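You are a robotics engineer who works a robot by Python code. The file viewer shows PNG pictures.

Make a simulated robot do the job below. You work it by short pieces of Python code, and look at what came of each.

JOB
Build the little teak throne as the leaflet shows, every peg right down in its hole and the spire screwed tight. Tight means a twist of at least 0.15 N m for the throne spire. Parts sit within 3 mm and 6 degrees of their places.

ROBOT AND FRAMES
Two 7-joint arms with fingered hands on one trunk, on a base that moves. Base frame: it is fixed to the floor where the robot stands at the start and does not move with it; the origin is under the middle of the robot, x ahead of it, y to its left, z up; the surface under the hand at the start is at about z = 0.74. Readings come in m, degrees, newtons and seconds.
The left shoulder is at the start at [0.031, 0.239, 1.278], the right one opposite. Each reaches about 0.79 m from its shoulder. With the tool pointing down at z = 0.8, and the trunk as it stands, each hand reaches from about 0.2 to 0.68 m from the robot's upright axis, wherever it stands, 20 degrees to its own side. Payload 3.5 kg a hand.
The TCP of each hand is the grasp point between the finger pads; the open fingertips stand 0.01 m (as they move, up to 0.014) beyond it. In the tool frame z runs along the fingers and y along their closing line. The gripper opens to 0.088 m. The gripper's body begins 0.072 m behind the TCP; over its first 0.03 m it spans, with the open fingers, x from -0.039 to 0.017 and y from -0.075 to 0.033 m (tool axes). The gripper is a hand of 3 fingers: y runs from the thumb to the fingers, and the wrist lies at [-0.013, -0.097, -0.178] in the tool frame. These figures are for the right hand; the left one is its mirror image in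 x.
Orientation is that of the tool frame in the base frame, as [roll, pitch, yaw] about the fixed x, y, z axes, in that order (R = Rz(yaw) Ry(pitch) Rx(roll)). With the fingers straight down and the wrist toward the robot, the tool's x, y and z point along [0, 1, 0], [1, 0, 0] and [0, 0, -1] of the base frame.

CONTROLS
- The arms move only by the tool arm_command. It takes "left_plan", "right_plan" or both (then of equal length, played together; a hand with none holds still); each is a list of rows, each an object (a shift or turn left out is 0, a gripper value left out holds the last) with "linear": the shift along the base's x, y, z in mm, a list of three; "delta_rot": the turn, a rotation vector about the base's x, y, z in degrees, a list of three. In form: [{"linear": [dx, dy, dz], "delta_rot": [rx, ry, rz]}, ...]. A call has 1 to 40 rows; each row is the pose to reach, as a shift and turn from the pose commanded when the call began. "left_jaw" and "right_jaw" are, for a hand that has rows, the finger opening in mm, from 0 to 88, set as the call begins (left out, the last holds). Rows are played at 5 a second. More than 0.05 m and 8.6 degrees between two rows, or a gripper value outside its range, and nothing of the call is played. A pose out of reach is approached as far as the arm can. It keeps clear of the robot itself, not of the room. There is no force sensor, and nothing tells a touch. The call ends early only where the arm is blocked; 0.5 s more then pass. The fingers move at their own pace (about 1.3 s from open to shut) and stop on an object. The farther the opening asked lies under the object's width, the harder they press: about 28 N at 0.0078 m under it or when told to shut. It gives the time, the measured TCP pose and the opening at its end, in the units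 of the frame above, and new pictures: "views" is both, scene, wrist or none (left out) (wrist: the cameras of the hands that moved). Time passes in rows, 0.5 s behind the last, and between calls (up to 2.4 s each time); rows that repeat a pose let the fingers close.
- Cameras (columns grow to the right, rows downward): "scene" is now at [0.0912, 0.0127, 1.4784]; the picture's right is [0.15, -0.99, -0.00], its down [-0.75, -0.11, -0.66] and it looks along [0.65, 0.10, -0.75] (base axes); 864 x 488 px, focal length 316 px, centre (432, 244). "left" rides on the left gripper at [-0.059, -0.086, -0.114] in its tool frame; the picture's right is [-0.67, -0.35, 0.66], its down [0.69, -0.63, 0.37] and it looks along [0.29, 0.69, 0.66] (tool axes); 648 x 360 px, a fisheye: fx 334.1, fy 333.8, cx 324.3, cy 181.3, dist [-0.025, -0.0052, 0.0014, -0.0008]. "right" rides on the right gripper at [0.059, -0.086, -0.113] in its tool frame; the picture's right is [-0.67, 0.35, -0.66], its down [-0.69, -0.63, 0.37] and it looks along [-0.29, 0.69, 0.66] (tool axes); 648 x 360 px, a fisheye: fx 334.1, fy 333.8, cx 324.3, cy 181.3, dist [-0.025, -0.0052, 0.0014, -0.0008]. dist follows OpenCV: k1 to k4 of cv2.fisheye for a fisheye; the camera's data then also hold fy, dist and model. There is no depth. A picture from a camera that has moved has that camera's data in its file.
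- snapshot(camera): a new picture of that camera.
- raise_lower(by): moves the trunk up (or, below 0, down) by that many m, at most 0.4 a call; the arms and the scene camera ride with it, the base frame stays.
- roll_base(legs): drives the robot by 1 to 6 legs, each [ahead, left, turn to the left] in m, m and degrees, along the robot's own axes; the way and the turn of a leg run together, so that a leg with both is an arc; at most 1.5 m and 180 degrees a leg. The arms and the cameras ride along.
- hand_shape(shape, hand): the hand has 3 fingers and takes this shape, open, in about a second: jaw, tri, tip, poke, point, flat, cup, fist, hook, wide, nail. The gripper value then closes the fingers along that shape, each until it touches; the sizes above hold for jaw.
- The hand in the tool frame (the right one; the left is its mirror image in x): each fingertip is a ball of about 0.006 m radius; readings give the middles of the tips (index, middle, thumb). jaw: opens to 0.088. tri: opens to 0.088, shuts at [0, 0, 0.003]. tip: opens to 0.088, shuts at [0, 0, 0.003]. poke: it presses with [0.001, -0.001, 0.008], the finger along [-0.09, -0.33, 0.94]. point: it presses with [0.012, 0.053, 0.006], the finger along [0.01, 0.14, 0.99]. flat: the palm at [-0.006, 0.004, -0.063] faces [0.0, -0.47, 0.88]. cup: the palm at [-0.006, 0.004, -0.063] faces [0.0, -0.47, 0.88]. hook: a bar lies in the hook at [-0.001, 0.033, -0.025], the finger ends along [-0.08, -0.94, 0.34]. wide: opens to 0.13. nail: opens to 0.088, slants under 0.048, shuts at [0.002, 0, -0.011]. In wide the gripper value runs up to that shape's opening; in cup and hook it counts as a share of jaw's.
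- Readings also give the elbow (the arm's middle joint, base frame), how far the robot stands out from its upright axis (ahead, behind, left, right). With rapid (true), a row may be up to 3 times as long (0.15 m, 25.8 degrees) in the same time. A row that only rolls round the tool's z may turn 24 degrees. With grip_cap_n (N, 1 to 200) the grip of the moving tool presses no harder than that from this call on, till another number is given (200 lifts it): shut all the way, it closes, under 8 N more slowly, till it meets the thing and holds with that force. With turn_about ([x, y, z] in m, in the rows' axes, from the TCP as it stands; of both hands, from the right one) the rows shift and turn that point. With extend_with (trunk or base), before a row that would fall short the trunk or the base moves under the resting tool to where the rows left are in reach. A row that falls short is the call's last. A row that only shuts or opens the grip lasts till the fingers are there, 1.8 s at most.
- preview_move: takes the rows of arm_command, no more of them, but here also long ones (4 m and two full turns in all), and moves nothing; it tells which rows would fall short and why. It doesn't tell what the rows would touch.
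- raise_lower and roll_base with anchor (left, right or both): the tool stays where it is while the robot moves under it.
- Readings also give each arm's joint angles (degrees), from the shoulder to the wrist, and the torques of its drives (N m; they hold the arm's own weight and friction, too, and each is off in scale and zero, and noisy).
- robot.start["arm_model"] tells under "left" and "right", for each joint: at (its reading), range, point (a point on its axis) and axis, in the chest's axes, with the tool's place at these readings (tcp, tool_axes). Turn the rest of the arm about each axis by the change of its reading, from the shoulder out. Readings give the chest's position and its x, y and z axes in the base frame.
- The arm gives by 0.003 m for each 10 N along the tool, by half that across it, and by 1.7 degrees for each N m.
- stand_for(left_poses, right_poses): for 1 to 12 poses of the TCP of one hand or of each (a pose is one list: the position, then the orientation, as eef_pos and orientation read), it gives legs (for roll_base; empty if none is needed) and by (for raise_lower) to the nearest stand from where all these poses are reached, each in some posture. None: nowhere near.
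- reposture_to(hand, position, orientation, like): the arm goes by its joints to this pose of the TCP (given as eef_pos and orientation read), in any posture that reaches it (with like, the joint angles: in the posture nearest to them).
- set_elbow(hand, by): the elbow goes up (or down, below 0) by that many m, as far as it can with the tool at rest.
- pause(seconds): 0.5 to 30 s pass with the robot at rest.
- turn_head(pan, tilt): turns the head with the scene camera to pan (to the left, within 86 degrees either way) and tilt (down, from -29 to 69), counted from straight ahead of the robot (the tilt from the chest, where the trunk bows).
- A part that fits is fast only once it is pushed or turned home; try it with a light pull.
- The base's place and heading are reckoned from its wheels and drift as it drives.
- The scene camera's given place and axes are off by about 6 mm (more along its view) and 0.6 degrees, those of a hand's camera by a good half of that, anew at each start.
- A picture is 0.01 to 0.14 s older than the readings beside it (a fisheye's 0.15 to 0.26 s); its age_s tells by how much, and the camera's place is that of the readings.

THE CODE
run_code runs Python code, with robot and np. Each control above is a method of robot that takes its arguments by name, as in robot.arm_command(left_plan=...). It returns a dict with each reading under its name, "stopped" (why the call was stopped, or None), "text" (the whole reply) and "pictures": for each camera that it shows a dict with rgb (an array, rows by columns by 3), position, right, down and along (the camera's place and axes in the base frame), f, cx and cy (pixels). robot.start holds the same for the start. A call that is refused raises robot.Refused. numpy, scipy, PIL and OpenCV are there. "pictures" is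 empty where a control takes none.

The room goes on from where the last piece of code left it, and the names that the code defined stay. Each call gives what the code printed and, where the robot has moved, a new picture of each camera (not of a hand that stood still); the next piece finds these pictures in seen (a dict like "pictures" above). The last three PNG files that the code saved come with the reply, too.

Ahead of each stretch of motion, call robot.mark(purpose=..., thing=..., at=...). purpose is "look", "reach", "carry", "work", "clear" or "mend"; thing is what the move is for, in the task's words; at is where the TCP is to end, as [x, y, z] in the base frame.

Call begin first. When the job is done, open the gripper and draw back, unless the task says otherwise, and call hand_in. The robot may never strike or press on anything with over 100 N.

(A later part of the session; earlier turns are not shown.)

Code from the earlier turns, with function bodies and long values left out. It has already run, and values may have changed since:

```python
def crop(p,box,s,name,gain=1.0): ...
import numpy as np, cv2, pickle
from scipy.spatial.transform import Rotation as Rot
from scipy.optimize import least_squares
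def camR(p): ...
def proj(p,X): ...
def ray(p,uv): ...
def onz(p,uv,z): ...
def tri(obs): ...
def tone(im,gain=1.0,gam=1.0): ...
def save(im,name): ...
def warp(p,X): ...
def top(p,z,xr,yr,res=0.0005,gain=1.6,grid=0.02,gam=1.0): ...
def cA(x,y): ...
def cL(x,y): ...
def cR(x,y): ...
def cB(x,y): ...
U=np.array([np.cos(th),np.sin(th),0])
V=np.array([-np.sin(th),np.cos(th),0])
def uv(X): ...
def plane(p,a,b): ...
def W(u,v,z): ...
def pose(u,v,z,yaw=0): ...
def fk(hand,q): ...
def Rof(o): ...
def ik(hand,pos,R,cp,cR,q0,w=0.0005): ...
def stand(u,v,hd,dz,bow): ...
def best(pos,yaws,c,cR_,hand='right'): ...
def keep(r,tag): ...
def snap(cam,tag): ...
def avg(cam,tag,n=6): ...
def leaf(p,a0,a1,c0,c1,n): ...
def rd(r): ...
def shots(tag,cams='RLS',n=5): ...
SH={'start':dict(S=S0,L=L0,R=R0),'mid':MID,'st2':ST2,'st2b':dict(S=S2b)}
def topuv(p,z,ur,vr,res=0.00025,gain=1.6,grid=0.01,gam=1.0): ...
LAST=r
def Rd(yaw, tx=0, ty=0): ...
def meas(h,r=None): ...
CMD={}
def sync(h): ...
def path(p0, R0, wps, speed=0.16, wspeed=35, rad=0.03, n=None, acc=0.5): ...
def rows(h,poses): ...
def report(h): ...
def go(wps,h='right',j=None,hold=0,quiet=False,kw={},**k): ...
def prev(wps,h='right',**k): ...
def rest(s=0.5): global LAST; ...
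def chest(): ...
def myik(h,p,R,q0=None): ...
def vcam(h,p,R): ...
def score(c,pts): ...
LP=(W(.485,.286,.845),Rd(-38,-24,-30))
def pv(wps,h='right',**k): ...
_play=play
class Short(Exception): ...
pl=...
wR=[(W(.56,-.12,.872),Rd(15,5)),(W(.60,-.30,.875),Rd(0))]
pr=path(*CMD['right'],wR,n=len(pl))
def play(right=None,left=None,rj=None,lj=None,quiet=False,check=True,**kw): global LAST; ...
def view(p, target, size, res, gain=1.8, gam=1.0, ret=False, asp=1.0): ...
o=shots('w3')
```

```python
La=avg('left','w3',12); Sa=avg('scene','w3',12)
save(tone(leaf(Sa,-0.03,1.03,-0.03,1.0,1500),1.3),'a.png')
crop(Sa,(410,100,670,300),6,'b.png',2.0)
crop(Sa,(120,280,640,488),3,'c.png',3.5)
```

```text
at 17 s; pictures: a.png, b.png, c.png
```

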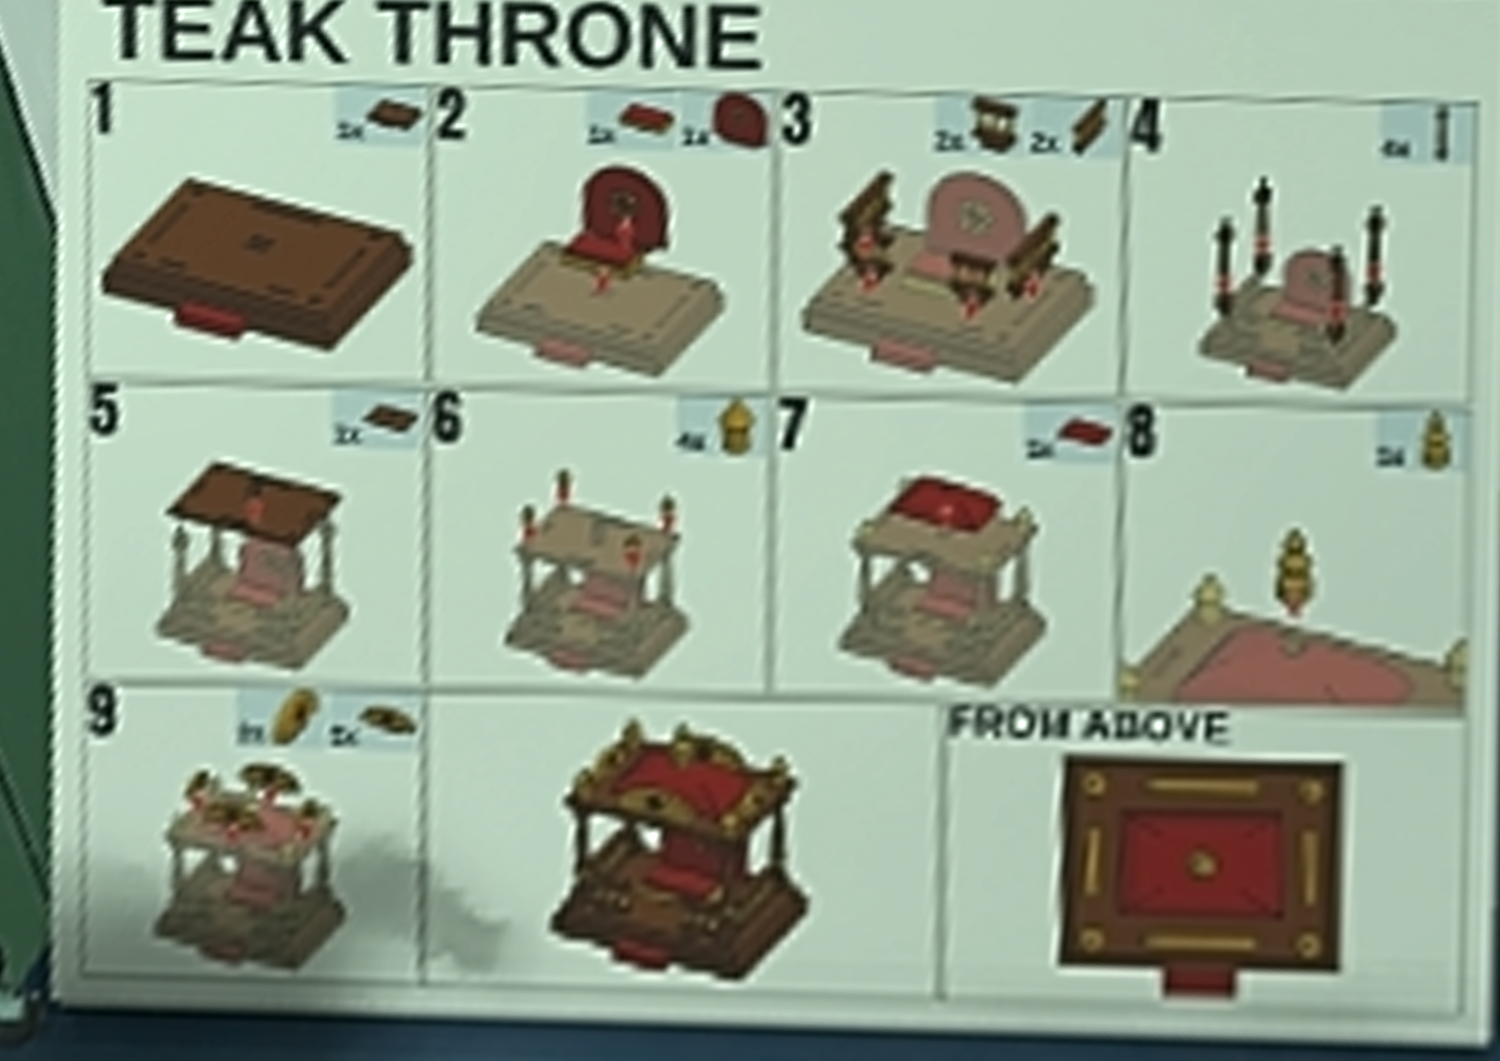

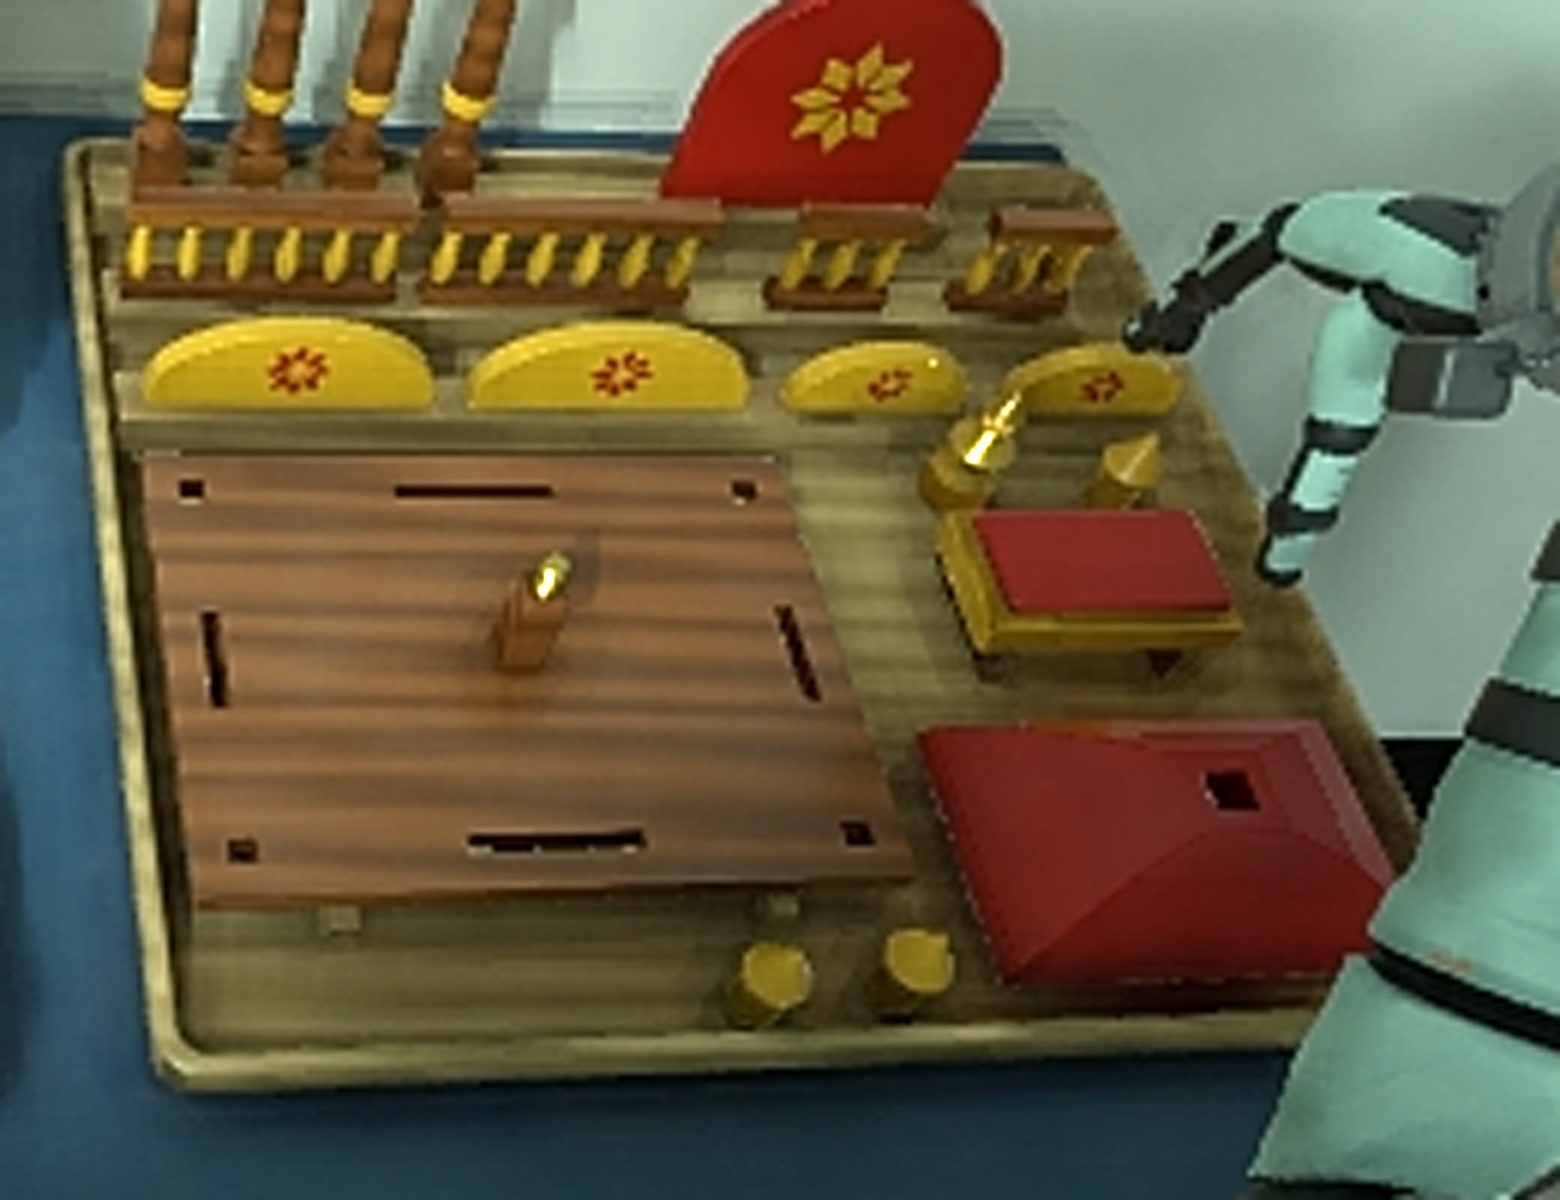

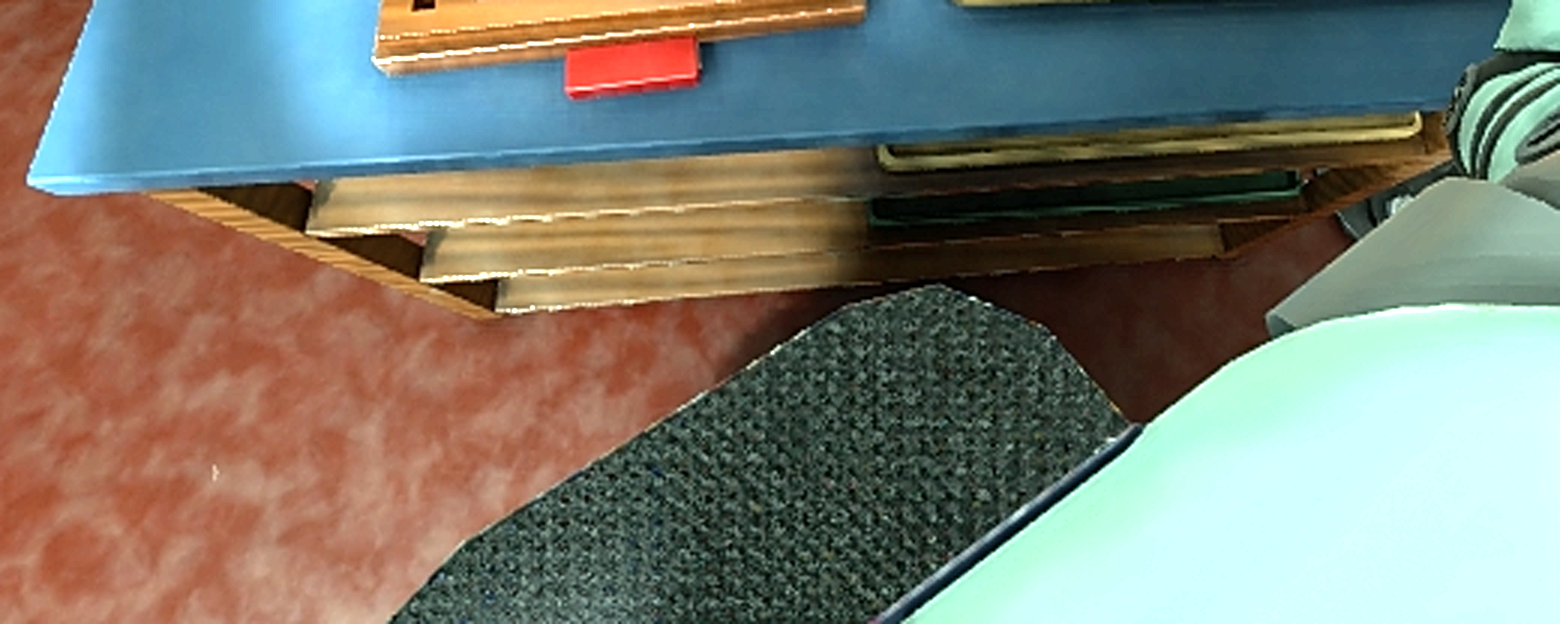

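```python
lib4=r'''
from scipy.ndimage import map_coordinates, gaussian_filter, gaussian_filter1d
def frame(u,v,z,yaw,tu=0,tv=0):
    # object frame: x along table u, y along table v
    return W(u,v,z), Rot.from_euler('z',22.8+yaw,degrees=True).as_matrix()@Rot.from_euler('xy',[tu,tv],degrees=True).as_matrix()
def rect(cx,cy,hx,hy,z=0,pol=1,chan='gray'):
    c=[(cx-hx,cy-hy,z),(cx+hx,cy-hy,z),(cx+hx,cy+hy,z),(cx-hx,cy+hy,z)]
    return [(np.array(c[i]),np.array(c[(i+1)%4]),pol,chan) for i in range(4)]
def base_edges(g):
    E=[]
    for sx in(-1,1):
        for sy in(-1,1): E+=rect(sx*g['px'],sy*g['py'],g['ph'],g['ph'])
    E+=rect(g['cx'],0,g['ch'],g['ch'])+rect(g['bx'],0,g['bw'],g['bl'])
    for sy in(-1,1): E+=rect(g['sx'],sy*g['sy'],g['sl'],g['sw'])+rect(g['fx'],sy*g['fy'],g['sw'],g['fl'])
    return E
def roof_edges(g):
    E=[]
    for sx in(-1,1):
        for sy in(-1,1): E+=rect(sx*g['rpx'],sy*g['rpy'],g['rph'],g['rph'])
        E+=rect(sx*g['rfx'],0,g['rw'],g['rfl'])+rect(0,sx*g['rsy'],g['rsl'],g['rw'])
    return E
def corr(p,d):
    q=dict(p); A=camR(p); u_,s_,vt=np.linalg.svd(A); A=u_@vt
    q['position']=p['position']+A.T@d[:3]; A2=Rot.from_rotvec(d[3:6]).as_matrix().T@A
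    q['right'],q['down'],q['along']=A2; return q
def chan(p,c):
    key='_'+c
    if key not in p:
        im=p['rgb'].astype(float)
        if c=='gray': g=im.mean(2)
        elif c=='r': g=im[...,0]
        elif c=='g': g=im[...,1]
        elif c=='b': g=im[...,2]
        elif c=='rg': g=im[...,0]-im[...,1]
        elif c=='gb': g=im[...,1]-im[...,2]
        elif c=='rb': g=im[...,0]-im[...,2]
        p[key]=g
    return p[key]
HM={}
m=np.ones((360,648),np.uint8); cv2.fillPoly(m,[np.array([(648,140),(498,130),(428,113),(325,158),(340,200),(360,215),(335,260),(248,320),(250,360),(648,360)])],0)
HM['right']=m; HM['left']=m[:,::-1]
def find_edges(p,E,pos,R,rng=3.0,step=2.5,mask=None,ming=2.0,trim=1.5):
    out=[]; H,Wd=p['rgb'].shape[:2]
    for i,(a,b,pol,c) in enumerate(E):
        A=pos+R@a; B=pos+R@b
        if (A-p['position'])@p['along']<0.02: continue
        qa,qb=proj(p,[A,B]); L=np.linalg.norm(qb-qa)
        if L<2.0 or L>900: continue
        n=max(1,int((L-2*trim)/step)); ts=0.5+(np.arange(n)-(n-1)/2)*step/L
        X=A+ts[:,None]*(B-A); q=proj(p,X); t=proj(p,X+1e-3*(B-A))-q; t/=np.linalg.norm(t,axis=1)[:,None]
        nn=np.stack([-t[:,1],t[:,0]],1)   # outward for a counter-clockwise loop seen from above
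        s=np.arange(-rng-1,rng+1.01,0.25); g=chan(p,c)
        for k in range(n):
            x,y=q[k]
            if not(4<x<Wd-5 and 4<y<H-5): continue
            if mask is not None and not mask[int(y),int(x)]: continue
            pr=np.mean([map_coordinates(g,[y+s*nn[k,1]+o*t[k,1],x+s*nn[k,0]+o*t[k,0]],order=1,mode='nearest') for o in(-0.7,0,0.7)],0)
            d=gaussian_filter1d(pr,2.0,order=1)*4; d=d*pol if pol else np.abs(d)
            dd=d*np.exp(-0.5*(s/(1.3*rng))**2); j=4+np.argmax(dd[4:-4])
            while 4<j<len(s)-5 and d[j+1]>d[j]: j+=1
            while 4<j<len(s)-5 and d[j-1]>d[j]: j-=1
            if j<=4 or j>=len(s)-5 or d[j]<ming: continue
            den=d[j-1]-2*d[j]+d[j+1]; sj=s[j]+0.25*(0.5*(d[j-1]-d[j+1])/den if den<0 else 0)
            out.append((i,ts[k],*(q[k]+sj*nn[k]),*nn[k],d[j]))
    return np.array(out).reshape(-1,7)
def edge_res(p,E,pos,R,ob):
    A=np.array([e[0] for e in E]);B=np.array([e[1] for e in E]); i=ob[:,0].astype(int)
    X=(A[i]+ob[:,1:2]*(B[i]-A[i]))@R.T+pos
    return ((ob[:,2:4]-proj(p,X))*ob[:,4:6]).sum(1)
def draw(q,E,pos,R,col=(0,255,255)):
    for e in E:
        X=pos+(np.linspace(0,1,6)[:,None]*(e[1]-e[0])+e[0])@R.T
        cv2.polylines(q['rgb'],[np.round(proj(q,X)*16).astype(np.int32)],False,col,1,cv2.LINE_AA,4)
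    return q
def coarse(p,E,pos,R,rng=8,mask=None):
    # pixel shift that best fits the edges
    H,Wd=p['rgb'].shape[:2]; Q=[];N=[]
    for a,b,pol,c in E:
        A=pos+R@a;B=pos+R@b; qa,qb=proj(p,[A,B]); L=np.linalg.norm(qb-qa)
        if (A-p['position'])@p['along']<0.02 or L<1: continue
        n=int(min(L/2+1,12)); q=proj(p,A+((np.arange(n)+.5)/n)[:,None]*(B-A)); t=(qb-qa)/L
        for x,y in q:
            if 10<x<Wd-10 and 10<y<H-10 and (mask is None or mask[int(y),int(x)]): Q.append((x,y)); N.append((-t[1]*pol,t[0]*pol))
    if len(Q)<8: return None
    Q=np.array(Q);N=np.array(N); g=gaussian_filter(chan(p,'gray'),0.9); gy,gx=np.gradient(g); best=(-1e9,)
    for dx in np.arange(-rng,rng+.1,.5):
        for dy in np.arange(-rng,rng+.1,.5):
            c=[Q[:,1]+dy,Q[:,0]+dx]; s=np.clip(map_coordinates(gx,c,order=1)*N[:,0]+map_coordinates(gy,c,order=1)*N[:,1],-8,8).mean()
            if s>best[0]: best=(s,dx,dy)
    return best,Q.mean(0)
def shiftcam(p,at,d):
    a=ray(p,at); b=ray(p,at+np.array(d)); Rr=Rot.align_vectors([a],[b])[0].as_matrix()
    q=dict(p)
    for k in('right','down','along'): q[k]=Rr@p[k]
    return q
'''
exec(lib4); open('lib4.py','w').write(lib4)
G=dict(px=.0755,py=.1055,ph=.0057,cx=.005,ch=.0125,bx=.075,bw=.003,bl=.0405,sx=0,sy=.1055,sl=.0455,sw=.003,fx=-.076,fy=.065,fl=.0155,
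       rpx=.0755,rpy=.1055,rph=.0043,rfx=.0755,rw=.0028,rfl=.029,rsy=.1055,rsl=.019)
print(uv(tri([(SH['w2']['R'],(99,134)),(SH['w2']['S'],(441,181))])[0]),uv(tri([(SH['w3']['R'],(171,110)),(SH['w3']['S'],(533.5,181))])[0]),uv(tri([(SH['w3']['R'],(20,253)),(SH['w3']['S'],(552.5,238.5))])[0]))
BP=[.4815,.066,.778,2.6]; RP=[.535,-.268,.762,-1.2]
q1=draw(view(SH['low2']['R'],W(.48,.066,.778),.32,800,ret=True),base_edges(G),*frame(*BP))
q2=draw(view(SH['w3']['L'],W(.48,.066,.778),.32,800,ret=True),base_edges(G),*frame(*BP))
q3=draw(view(SH['w2']['R'],W(.54,-.25,.76),.32,800,ret=True),roof_edges(G),*frame(*RP))
q4=draw(view(SH['w3']['S'],W(.54,-.27,.76),.32,800,ret=True),roof_edges(G),*frame(*RP))
save(np.vstack([np.hstack([q1['rgb'],q2['rgb']]),np.hstack([q3['rgb'],q4['rgb']])]),'a.png')
```

```text
[ 0.618 -0.163  0.759] [ 0.61  -0.376  0.764] [ 0.458 -0.372  0.761]
at 17 s; pictures: a.png
```

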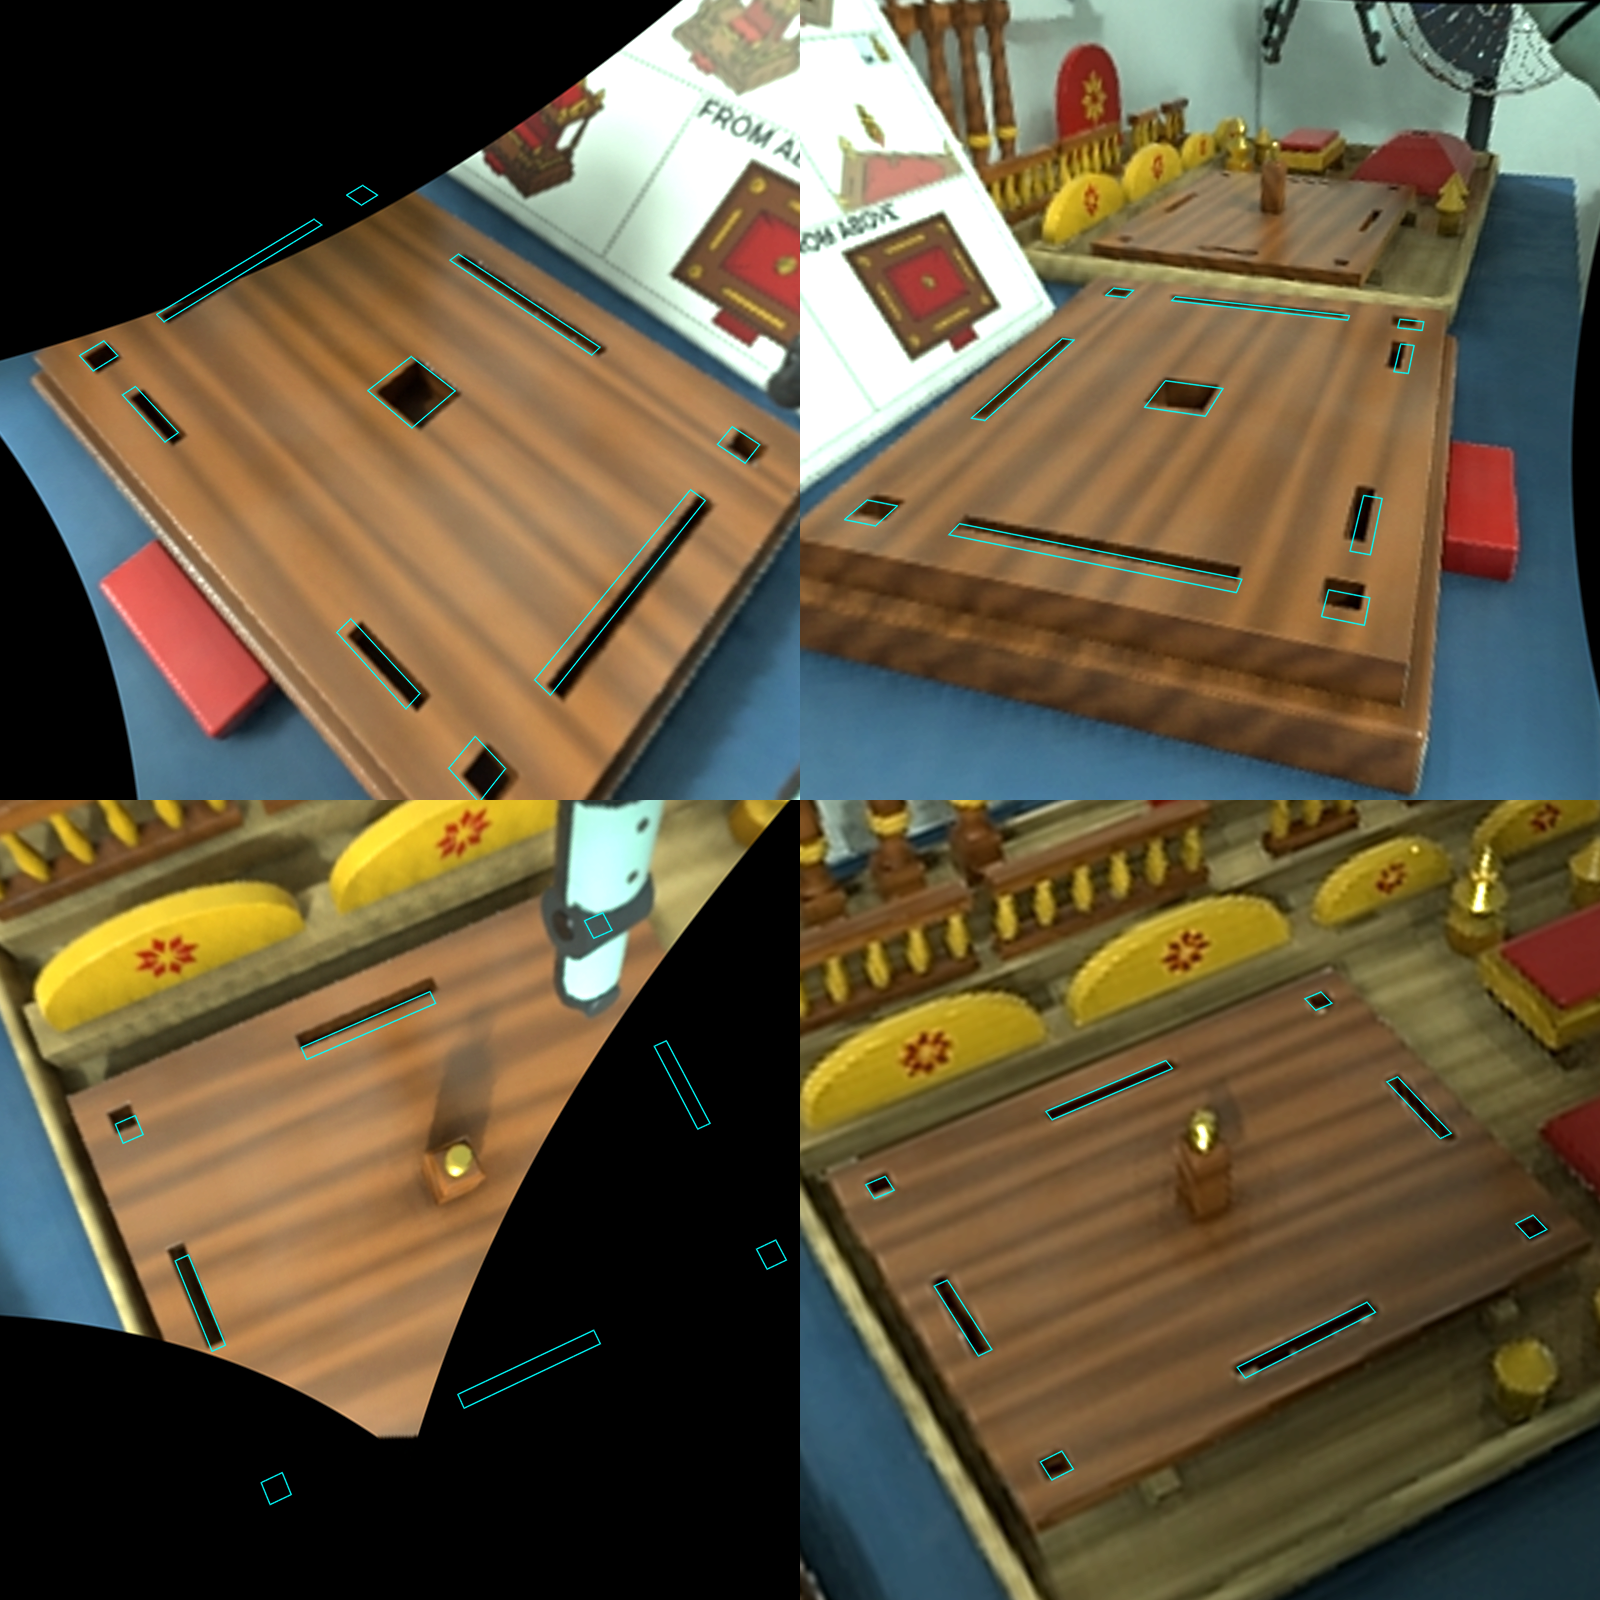

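```python
def pmask(p): return HM.get(p['cam'])
def local_fit(p,E,pos,R,docoarse=True,rngs=(4,3,2,1.5),mask='auto'):
    mk=pmask(p) if isinstance(mask,str) else mask
    for c in set(e[3] for e in E)|{'gray'}: chan(p,c)
    q=p
    if docoarse:
        c=coarse(p,E,pos,R,mask=mk)
        if c is None: return None,None
        q=shiftcam(p,c[1],c[0][1:])
    d=np.zeros(6)
    for rg in rngs:
        ob=find_edges(corr(q,d),E,pos,R,rng=rg,mask=mk)
        if len(ob)<12: return None,None
        f=lambda x: np.r_[edge_res(corr(q,x),E,pos,R,ob)/0.4,x[:3]/0.004,x[3:]/0.012]
        d=least_squares(f,d,loss='soft_l1',x_scale=0.001).x
    return ob,edge_res(corr(q,d),E,pos,R,ob)
use=[('start','S'),('start','L'),('start','R'),('mid','S'),('mid','L'),('mid','R'),('st2','L'),('st2','R'),('st2b','S'),('low2','R'),('low2','L'),('low2','S'),('w1','L'),('w2','R'),('w2','L'),('w3','R'),('w3','S'),('w3','L')]
OBS=[]
for t,c in use:
    p=SH[t][c]
    for on,E,ps in (('base',base_edges(G),BP),('roof',roof_edges(G),RP)):
        ps=list(ps)
        if t in('start','mid','st2') and c!='S': ps[1]+=0.007; ps[3]+=0.8
        if on=='roof' and (t,c) in [('st2','L'),('st2','R'),('low2','L'),('low2','R'),('w1','L'),('st2b','S'),('low2','S'),('mid','L')]: continue
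        if on=='base' and (t,c) in [('w2','R'),('w3','R')]: continue
        ob,res=local_fit(p,E,*frame(*ps))
        if ob is not None: print(t,c,on,len(ob),np.round(np.median(np.abs(res)),2),np.round(np.mean(res),2)); OBS.append((t,c,on,ob[np.abs(res)<1.5]))
```

```text
start S base 85 0.11 -0.08
start S roof 56 0.1 0.07
start L base 140 0.14 0.05
start L roof 102 0.22 0.21
start R base 36 0.12 -0.14
start R roof 104 0.1 0.07
mid S base 110 0.16 -0.06
mid S roof 66 0.14 0.13
mid L base 235 0.16 0.04
mid R base 158 0.11 -0.12
mid R roof 106 0.14 0.03
st2 L base 132 0.12 0.07
st2 R base 222 0.17 -0.21
st2b S base 116 0.14 -0.05
low2 R base 322 0.17 -0.06
low2 L base 138 0.22 0.16
low2 S base 151 0.17 -0.04
w1 L base 152 0.22 0.16
w2 R roof 117 0.47 0.43
w2 L base 245 0.18 0.11
w2 L roof 41 0.33 0.23
w3 R roof 105 0.43 0.37
w3 S base 158 0.16 -0.05
w3 S roof 74 0.15 0.08
w3 L base 245 0.17 0.11
w3 L roof 41 0.33 0.22
at 17 s; pictures: none, as the robot has not moved
```

```python
def drift(p,d):
    Rz=Rot.from_euler('z',d[2]).as_matrix(); q=dict(p); q['position']=Rz@p['position']+[d[0],d[1],0]
    for k in('right','down','along'): q[k]=Rz@p[k]
    return q
def bundle(OBS,G,BP,RP,sp=0.0004,sr=0.001,x0=None,verbose=True):
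    gk=list(G); pics=sorted(set((t,c) for t,c,_,_ in OBS)); dr=[k for k in['start','midS','midH','st2'] ]
    ng=len(gk); o_b=ng; o_r=ng+4; o_c=ng+10; o_d=o_c+18; o_p=o_d+12; o_e=o_p+6*len(pics); N=o_e+3
    x=np.zeros(N); x[:ng]=[G[k] for k in gk]; x[o_b:o_b+4]=BP; x[o_r:o_r+4]=RP[:4]
    def cam(x,t,c):
        p={k:v for k,v in SH[t][c].items() if k in('position','right','down','along','f','fy','cx','cy','dist','model')}
        key={'start':0,'mid':1 if c=='S' else 2,'st2':3}.get(t)
        if key is not None: p=drift(p,x[o_d+3*key:o_d+3*key+3])
        i=pics.index((t,c)); j='RLS'.index(c)
        return corr(p,x[o_c+6*j:o_c+6*j+6]+x[o_p+6*i:o_p+6*i+6])
    def f(x):
        g=dict(zip(gk,x[:ng])); Es={'base':base_edges(g),'roof':roof_edges(g)}; Fs={'base':frame(*x[o_b:o_b+4]),'roof':frame(*x[o_r:o_r+6])}
        out=[(edge_res(cam(x,t,c),Es[on],*Fs[on],ob)-x[o_e+'RLS'.index(c)])/0.35 for t,c,on,ob in OBS]
        out+=[x[o_c:o_d]/np.r_[[.004]*3,[.006]*3,[.004]*3,[.006]*3,[.007]*3,[.012]*3],x[o_d:o_p]/np.tile([.01,.01,.03],4),x[o_p:o_e]/np.tile([sp]*3+[sr]*3,len(pics)),x[o_r+4:o_r+6]/0.3]
        return np.concatenate(out)
    sc=np.full(N,0.001); sc[[o_b+3,o_r+3,o_r+4,o_r+5]]=0.1; sc[o_e:]=0.1
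    s=least_squares(f,x if x0 is None else x0,x_scale=sc,max_nfev=15); x=s.x
    sd=np.sqrt(np.diag(np.linalg.inv(s.jac.T@s.jac)))
    if verbose:
        print('cost',s.cost,len(s.fun)); print({k:round(v*1000,2) for k,v in zip(gk,x[:ng])}); print('base',x[o_b:o_b+4].round(4),sd[o_b:o_b+4].round(4),'roof',x[o_r:o_r+6].round(4))
        for j,c in enumerate('RLS'): print(c,(x[o_c+6*j:o_c+6*j+6]*1000).round(1),(sd[o_c+6*j:o_c+6*j+6]*1000).round(1))
        print('drift',(x[o_d:o_p]*1000).round(1),'bias',x[o_e:].round(2))
        for i,k in enumerate(pics): print(k,(x[o_p+6*i:o_p+6*i+6]*1000).round(1))
    return dict(zip(gk,x[:ng])),x[o_b:o_b+4],x[o_r:o_r+6],{c:x[o_c+6*j:o_c+6*j+6] for j,c in enumerate(('right','left','scene'))},{k:cam(x,*k) for k in pics}
G1,BP1,RP1,CAL,CAMS=bundle(OBS,G,BP,RP)
```

```text
cost 745.7485917068162 3597
{'px': np.float64(75.17), 'py': np.float64(104.93), 'ph': np.float64(5.83), 'cx': np.float64(5.0), 'ch': np.float64(12.37), 'bx': np.float64(75.05), 'bw': np.float64(3.37), 'bl': np.float64(40.43), 'sx': np.float64(-0.03), 'sy': np.float64(104.86), 'sl': np.float64(45.44), 'sw': np.float64(3.22), 'fx': np.float64(-75.02), 'fy': np.float64(63.91), 'fl': np.float64(15.39), 'rpx': np.float64(74.99), 'rpy': np.float64(104.74), 'rph': np.float64(4.7), 'rfx': np.float64(75.14), 'rw': np.float64(3.41), 'rfl': np.float64(30.16), 'rsy': np.float64(104.59), 'rsl': np.float64(20.41)}
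base [0.4801 0.0639 0.7802 2.8341] [0.0009 0.0006 0.0013 0.063 ] roof [ 0.5361 -0.2678  0.7694 -1.3613 -0.7404  0.077 ]
R [-1.8 -2.5 -2.9 -6.2  6.4 -4.6] [1.2 1.2 0.7 1.1 0.9 1. ]
L [-1.2 -0.8 -5.8  3.   1.6  2.6] [1.5 1.  0.5 0.8 1.1 0.8]
S [ 3.3  0.  -0.7  5.7 -2.2 -7.8] [0.9 1.5 1.2 1.2 1.1 1.1]
drift [  0.4   0.8 -13.6   1.2  -1.2  -6.    0.2  -0.3  -5.8   0.6   1.5 -16. ] bias [-0.33 -0.07 -0.15]
('low2', 'L') [ 0.7 -0.9 -0.4  0.4  0.9 -1.3]
('low2', 'R') [-0.8 -0.2  0.4  1.1 -1.3 -0.2]
('low2', 'S') [ 0.1 -0.1 -0.1 -0.1  0.   0.5]
('mid', 'L') [ 0.2  0.1  0.  -0.7  0.3 -0.4]
('mid', 'R') [ 0.3 -0.2 -0.2  0.3 -0.5  1.7]
('mid', 'S') [ 0.   0.   0.  -0.  -0.6  0.5]
('st2', 'L') [-0.2  0.  -0.4  0.4  0.3 -0.2]
('st2', 'R') [-0.3  0.2  0.7 -0.7  0.6 -0.6]
('st2b', 'S') [-0.2  0.1  0.3 -0.3 -0.4 -0.3]
('start', 'L') [-0.3 -0.1  0.1  1.7  0.6 -1.9]
('start', 'R') [ 0.1  0.1 -0.4  0.2 -0.2  0.2]
('start', 'S') [ 0.1 -0.  -0.   0.   0.6 -0.7]
('w1', 'L') [-0.3  0.7  0.5 -0.8 -0.6  0.5]
('w2', 'L') [-0.   0.1  0.1 -0.5 -0.6  1.7]
('w2', 'R') [-0.2  0.7  0.5 -0.5  0.1 -2.1]
('w3', 'L') [ 0.   0.1  0.  -0.4 -0.8  1.8]
('w3', 'R') [ 0.8 -0.5 -1.  -0.6  1.4  1. ]
('w3', 'S') [ 0.   0.  -0.2  0.4  0.3 -0.2]
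at 17 s; pictures: none, as the robot has not moved
```

```python
G=dict(px=.075,py=.105,ph=.0058,cx=.005,ch=.0124,bx=.075,bw=.0034,bl=.0404,sx=0,sy=.105,sl=.0454,sw=.0033,fx=-.075,fy=.064,fl=.0154,
       rpx=.075,rpy=.105,rph=.0046,rfx=.075,rw=.0034,rfl=.0303,rsy=.105,rsl=.0204)
BP=list(BP1); RP=list(RP1)
def C(p):
    q=corr(p,CAL[p['cam']]); return q
def CB(t,c):
    q=dict(SH[t][c]); q.update(CAMS[(t,c)]); return q
def grid(q,step=100):
    im=q['rgb']; H,Wd=im.shape[:2]
    for x in range(0,Wd,step):
        cv2.line(im,(x,0),(x,8),(255,255,255),1); cv2.putText(im,str(x),(x+2,20),0,0.4,(255,255,255),1)
    for y in range(step,H,step):
        cv2.line(im,(0,y),(8,y),(255,255,255),1); cv2.putText(im,str(y),(10,y+4),0,0.4,(255,255,255),1)
    return q
T=W(.55,-.48,.775)
va=view(CB('w3','R'),T,.15,800,ret=True); vb=view(CB('w3','S'),T,.15,800,ret=True); vc=view(CB('w3','L'),T,.15,800,ret=True); vd=view(CB('start','R'),T,.15,800,ret=True)
def quad(vs,name='a.png'):
    ims=[v['rgb'] if isinstance(v,dict) else v for v in vs]
    if len(ims)==3: ims.append(np.zeros_like(ims[0]))
    save(np.hstack(ims) if len(ims)<=2 else np.vstack([np.hstack(ims[:2]),np.hstack(ims[2:])]),name)
quad([va,vb,vc,vd])
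```

```text
at 17 s; pictures: a.png
```

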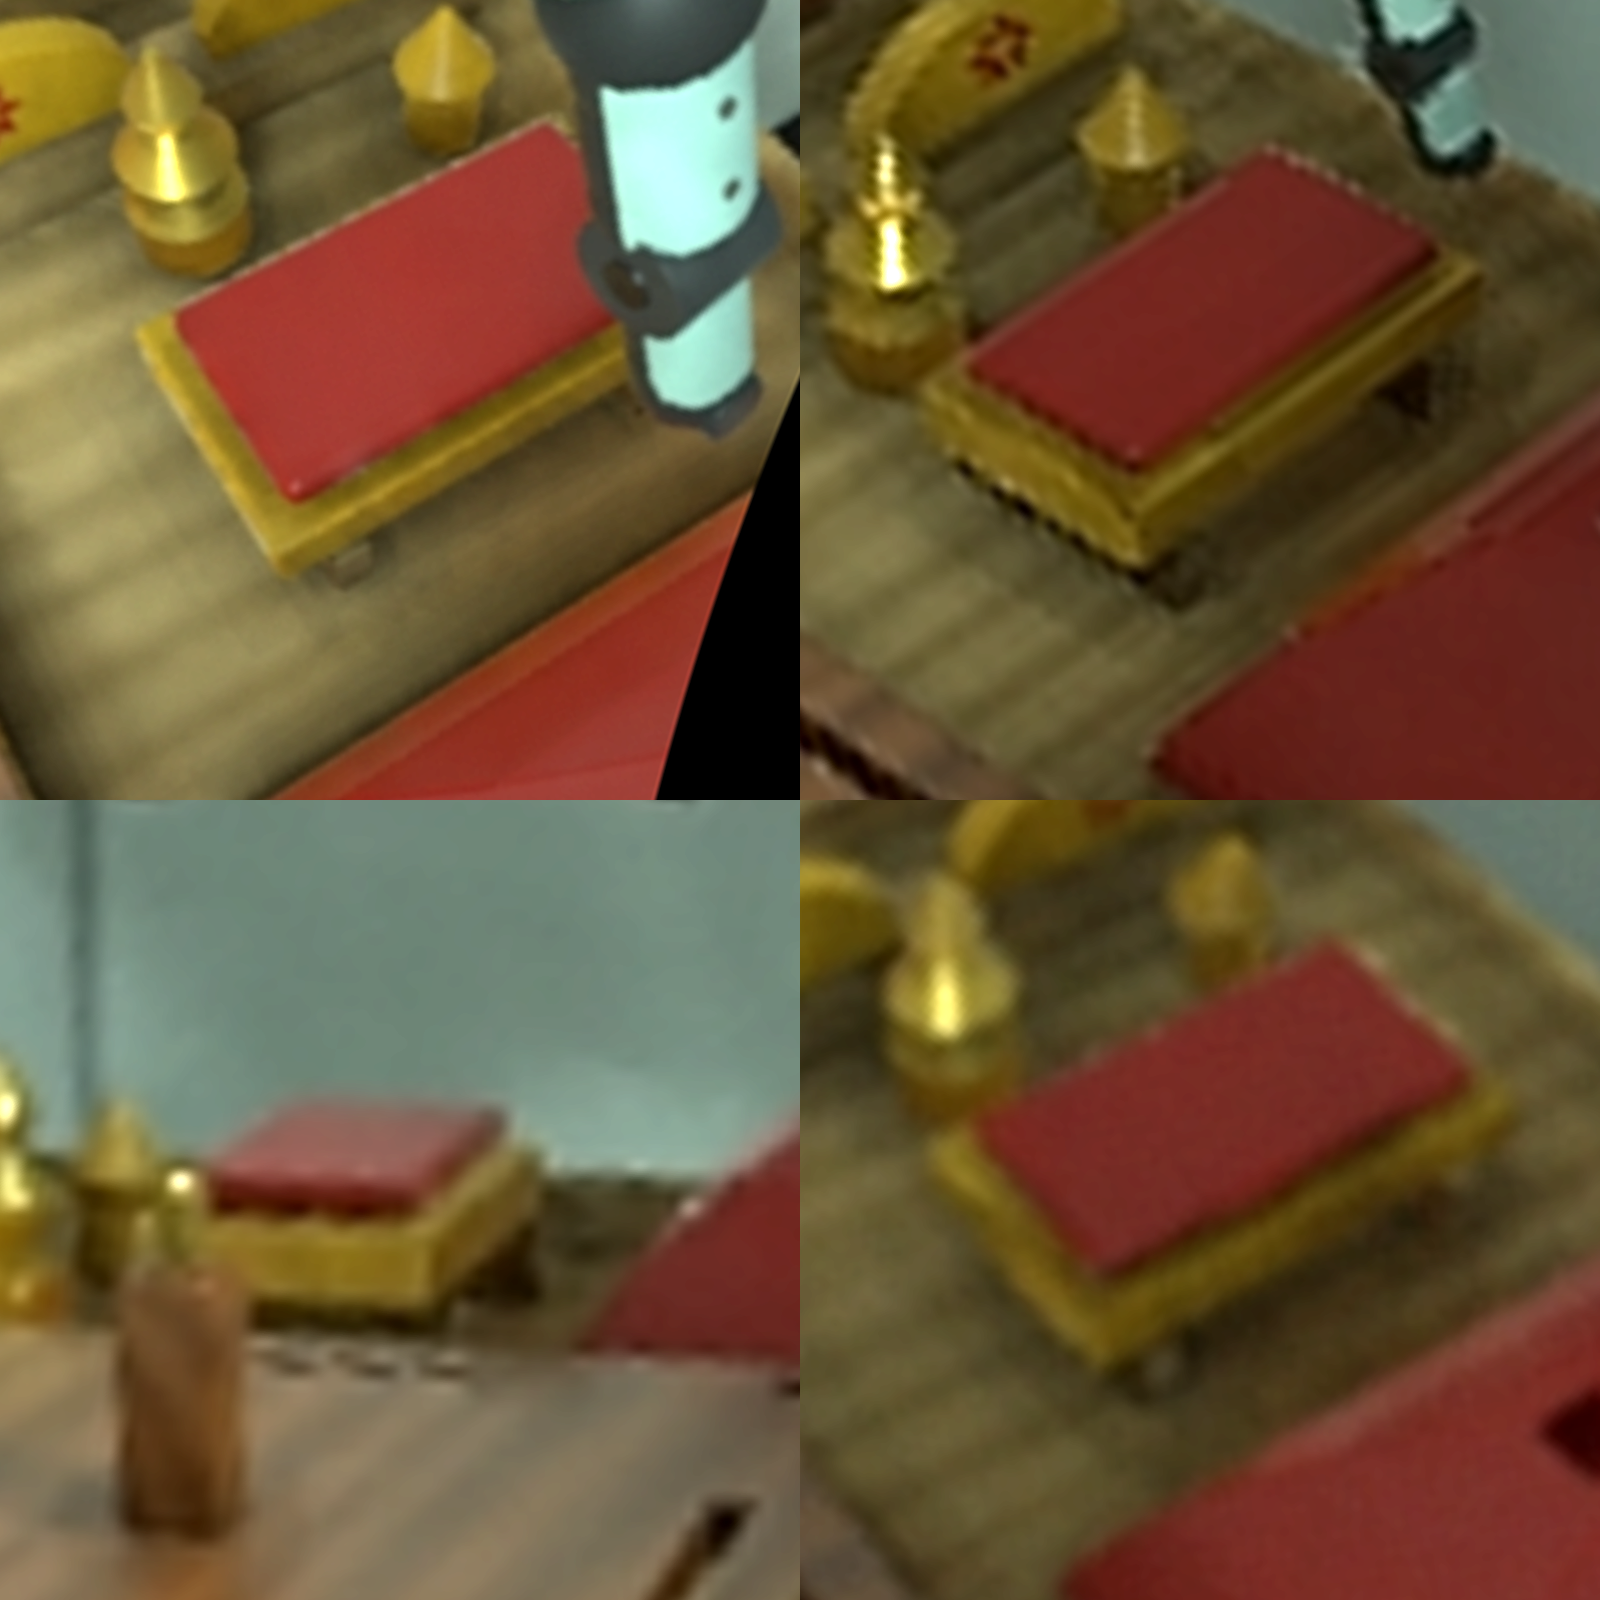

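```python
def mm(X): return np.round(np.array([X@U,X@V,X[2]])*1000,1)
def T3(*obs):
    # weighted triangulation; obs=(view,(x,y)) with x,y taken in the 2x2 sheet
    ob=[(q,(px[0]%q['rgb'].shape[1],px[1]%q['rgb'].shape[0])) for q,px in obs]
    X=tri(ob)[0]
    def f(X): return np.concatenate([(proj(q,X)-px)/q['f']*330 for q,px in ob])
    s=least_squares(f,X,x_scale=1e-3); print(mm(s.x),np.round(s.fun,1)); return s.x
print('cushion BL,BR,FL,FR')
T3((va,(176,316)),(vb,(968,364)),(vd,(972,1122)),(vc,(200,1170)))
T3((va,(553,121)),(vb,(1268,148)),(vd,(1328,938)),(vc,(292,1100)))
T3((va,(294,490)),(vb,(1134,455)),(vd,(1104,1268)),(vc,(412,1178)))
T3((vb,(1440,243)),(vd,(1472,1066)),(vc,(508,1108)))
print('gold top BL, FL, FR; bottom FL')
T3((va,(136,330)),(vb,(920,400)),(vd,(930,1155)))
T3((va,(280,556)),(vb,(1136,520)),(vd,(1102,1330)),(vc,(432,1245)))
T3((vb,(1482,268)),(vd,(1515,1098)),(vc,(542,1155)))
T3((va,(284,577)),(vb,(1138,570)),(vd,(1106,1368)),(vc,(432,1308)))
print('finial tip, spire tip, sleeper foot')
T3((va,(445,4)),(vb,(1131,62)),(vd,(1234,832)),(vc,(120,1092)))
T3((va,(150,45)),(vb,(882,135)),(vd,(940,872)))
T3((va,(335,592)),(vb,(1170,610)),(vd,(1150,1400)))
```

```text
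cushion BL,BR,FL,FR
[ 583.2 -452.4  784.7] [-0.   0.2 -0.  -0.6  0.4  0.3 -0.7 -0.2]
[ 583.4 -540.   782.6] [-0.7 -0.2  0.2  0.1  1.2  0.1  0.4  0.1]
[ 541.4 -452.3  784. ] [-0.1  0.   0.1  0.2  0.1 -0.4  0.2  0.2]
[ 540.  -538.1  783.1] [-0.3 -0.1  0.2  0.1  0.1  0. ]
gold top BL, FL, FR; bottom FL
[ 591.7 -446.4  773.8] [ 0.2  0.2 -0.4 -0.2 -0.3 -0.3]
[ 535.8 -445.5  775. ] [ 0.4 -0.2 -0.2  0.6 -0.9  0.3  0.4 -0.5]
[ 535.3 -546.2  773.1] [-0.2  0.3  0.3  0.  -0.2 -0.3]
[ 536.1 -445.6  763.4] [ 0.6 -0.1 -0.4  0.2 -1.3  0.4  0.2 -0.5]
finial tip, spire tip, sleeper foot
[ 621.1 -540.2  784.1] [ 0.5 -0.  -0.1  0.5 -0.9 -0.  -0.2 -0.3]
[ 626.8 -474.6  804.2] [ 0.1  0.1 -0.3 -0.7 -0.2  0.2]
[ 532.3 -453.3  751.8] [ 0.2 -0.1  0.6 -0.3 -0.9  0.3]
at 17 s; pictures: none, as the robot has not moved
```

```python
def M(u,v,z): return W(u/1000,v/1000,z/1000)
robot.mark(purpose="reach",thing="seat",at=M(563.5,-496,773.5).tolist())
go([(M(562.5,-497,825),Rd(0)),(M(562.5,-497,774),Rd(0))],j=66,speed=0.09,rad=0.015)
rest(); o=shots('seat_pre','R')
print(LAST['right_fingertips'])
```

```text
right at [ 562.8 -495.9  775.2] err uvz [0.3 1.1 1.2] rot [-0.3  0.3 -0.1] w 0.0664 q [11, 25, 63, 101, 65, -108, 9] elb [ 0.244 -0.376  0.83 ]
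[[0.0047, 0.0397, 0.0035], [-0.0095, 0.0393, 0.0033], [-0.0006, -0.0402, 0.0027]]
at 19 s; pictures: scene, right
```

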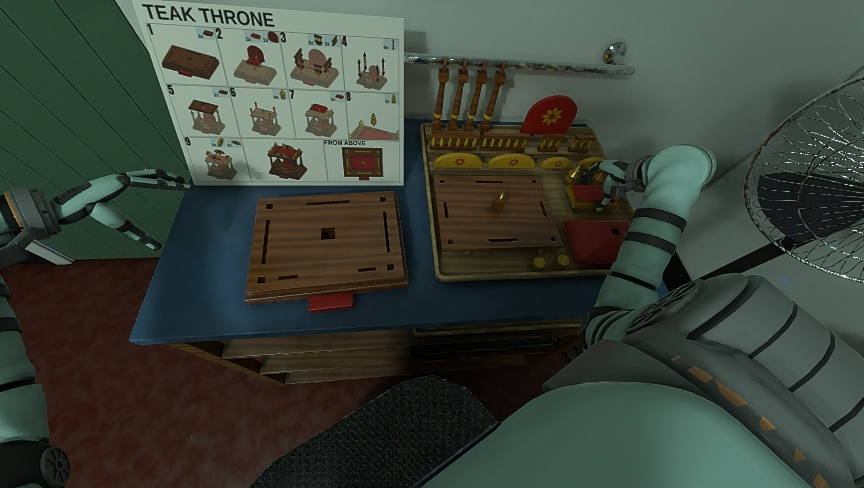

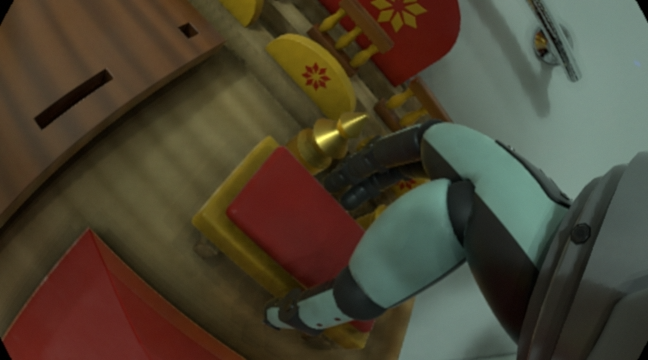

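```python
def box(cx,cy,hx,hy,z0,z1,chan='gray'):
    E=rect(cx,cy,hx,hy,z0,0,chan)+rect(cx,cy,hx,hy,z1,0,chan)
    for sx in(-1,1):
        for sy in(-1,1): E.append((np.array([cx+sx*hx,cy+sy*hy,z0]),np.array([cx+sx*hx,cy+sy*hy,z1]),0,chan))
    return E
seatE=box(0,0,.028,.05,0,.012)+box(0,0,.022,.044,.012,.021)
def tips(q,h='right',r=None):
    r=r or LAST; p,R=meas(h,r)
    for t in r[h+'_fingertips']:
        X=p+R@np.array(t); c=proj(q,X); cv2.circle(q['rgb'],(int(c[0]),int(c[1])),int(q['f']*0.006/np.linalg.norm(X-q['position'])),(255,0,255),1)
    return q
q=view(C(o['R']),M(563,-496,775),.16,1200,ret=True); tips(draw(q,seatE,*frame(.5635,-.496,.7625,0))); save(q['rgb'],'a.png')
```

```text
at 19 s; pictures: a.png
```

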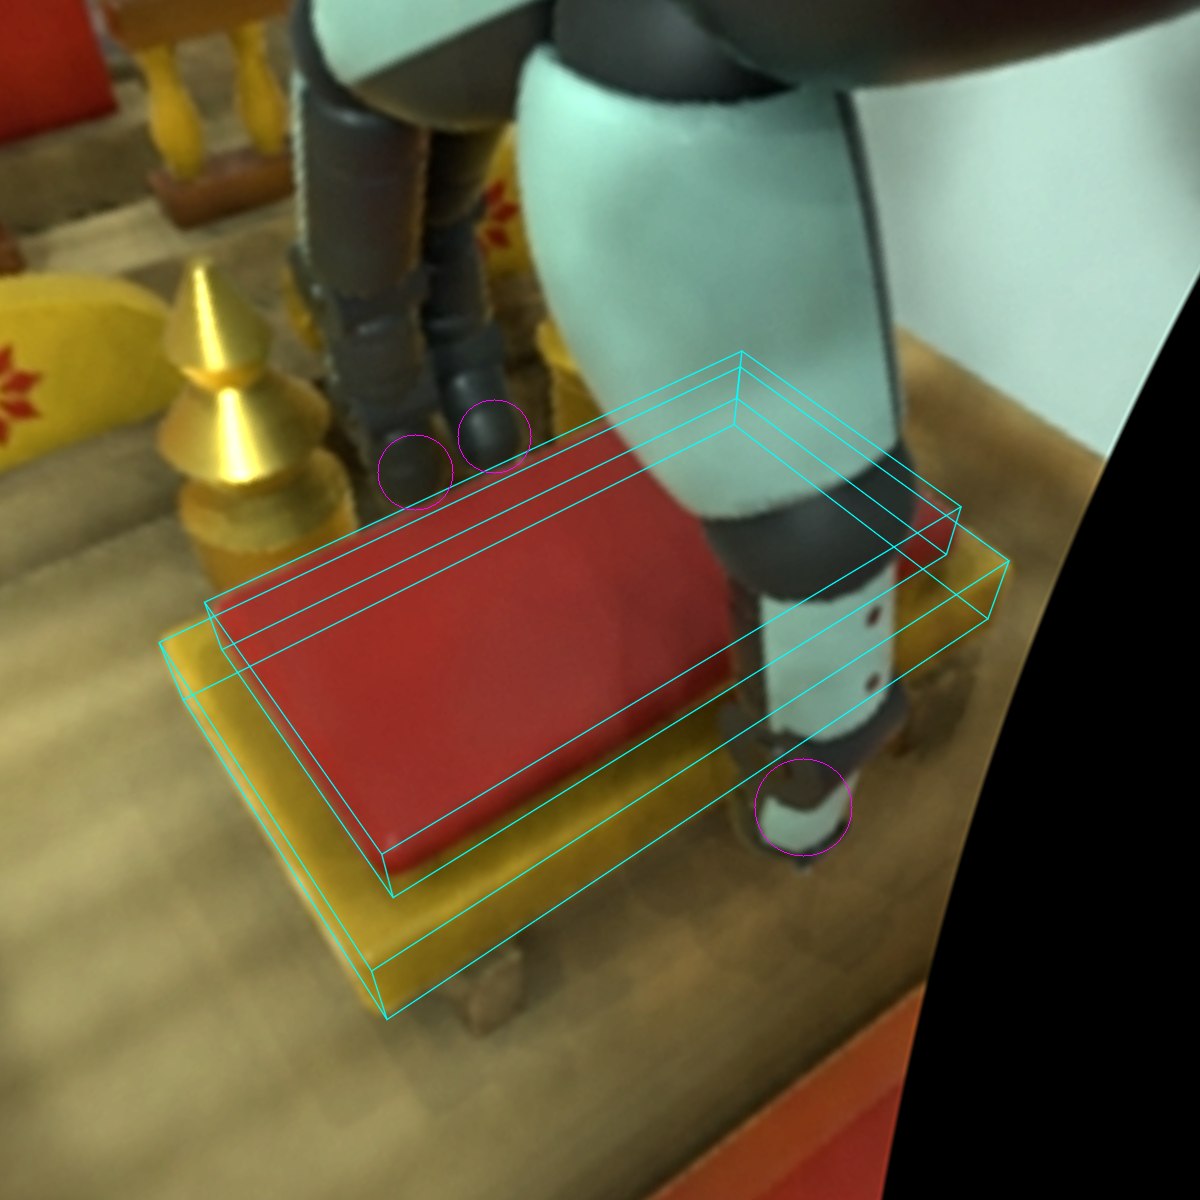

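```python
def grip(j,h='right',n=1,**kw):
    return play(**{h:[CMD[h]]*n,h[0]+'j':j},check=False,**kw)
grip(46); print(LAST['right_fingertips'],LAST['time'])
robot.mark(purpose="carry",thing="seat",at=M(485,64,815).tolist())
go([(M(562.5,-497,845),Rd(0))],speed=0.09); rest(); o=shots('seat_up','RL')
q=view(C(o['R']),M(563,-496,845),.16,800,ret=True); tips(draw(q,seatE,*frame(.5635,-.496,.7625+.071,0)))
q2=view(C(o['L']),M(563,-496,835),.16,800,ret=True); tips(draw(q2,seatE,*frame(.5635,-.496,.7625+.071,0)))
quad([q,q2])
```

```text
right at [ 563.9 -496.1  775.3] err uvz [1.4 0.9 1.3] rot [-0.4  0.3 -0.1] w 0.0458 q [11, 25, 63, 101, 65, -107, 9] elb [ 0.243 -0.372  0.833]
[[0.0049, 0.0306, 0.0039], [-0.0087, 0.0305, 0.0029], [-0.0003, -0.0316, 0.0036]] 20.6
right at [ 563.5 -495.8  846.4] err uvz [1.  1.2 1.4] rot [-0.4  0.3 -0.1] w 0.0496 q [12, 32, 64, 106, 76, -123, 23] elb [ 0.263 -0.401  0.848]
at 23 s; pictures: scene, right, a.png
```

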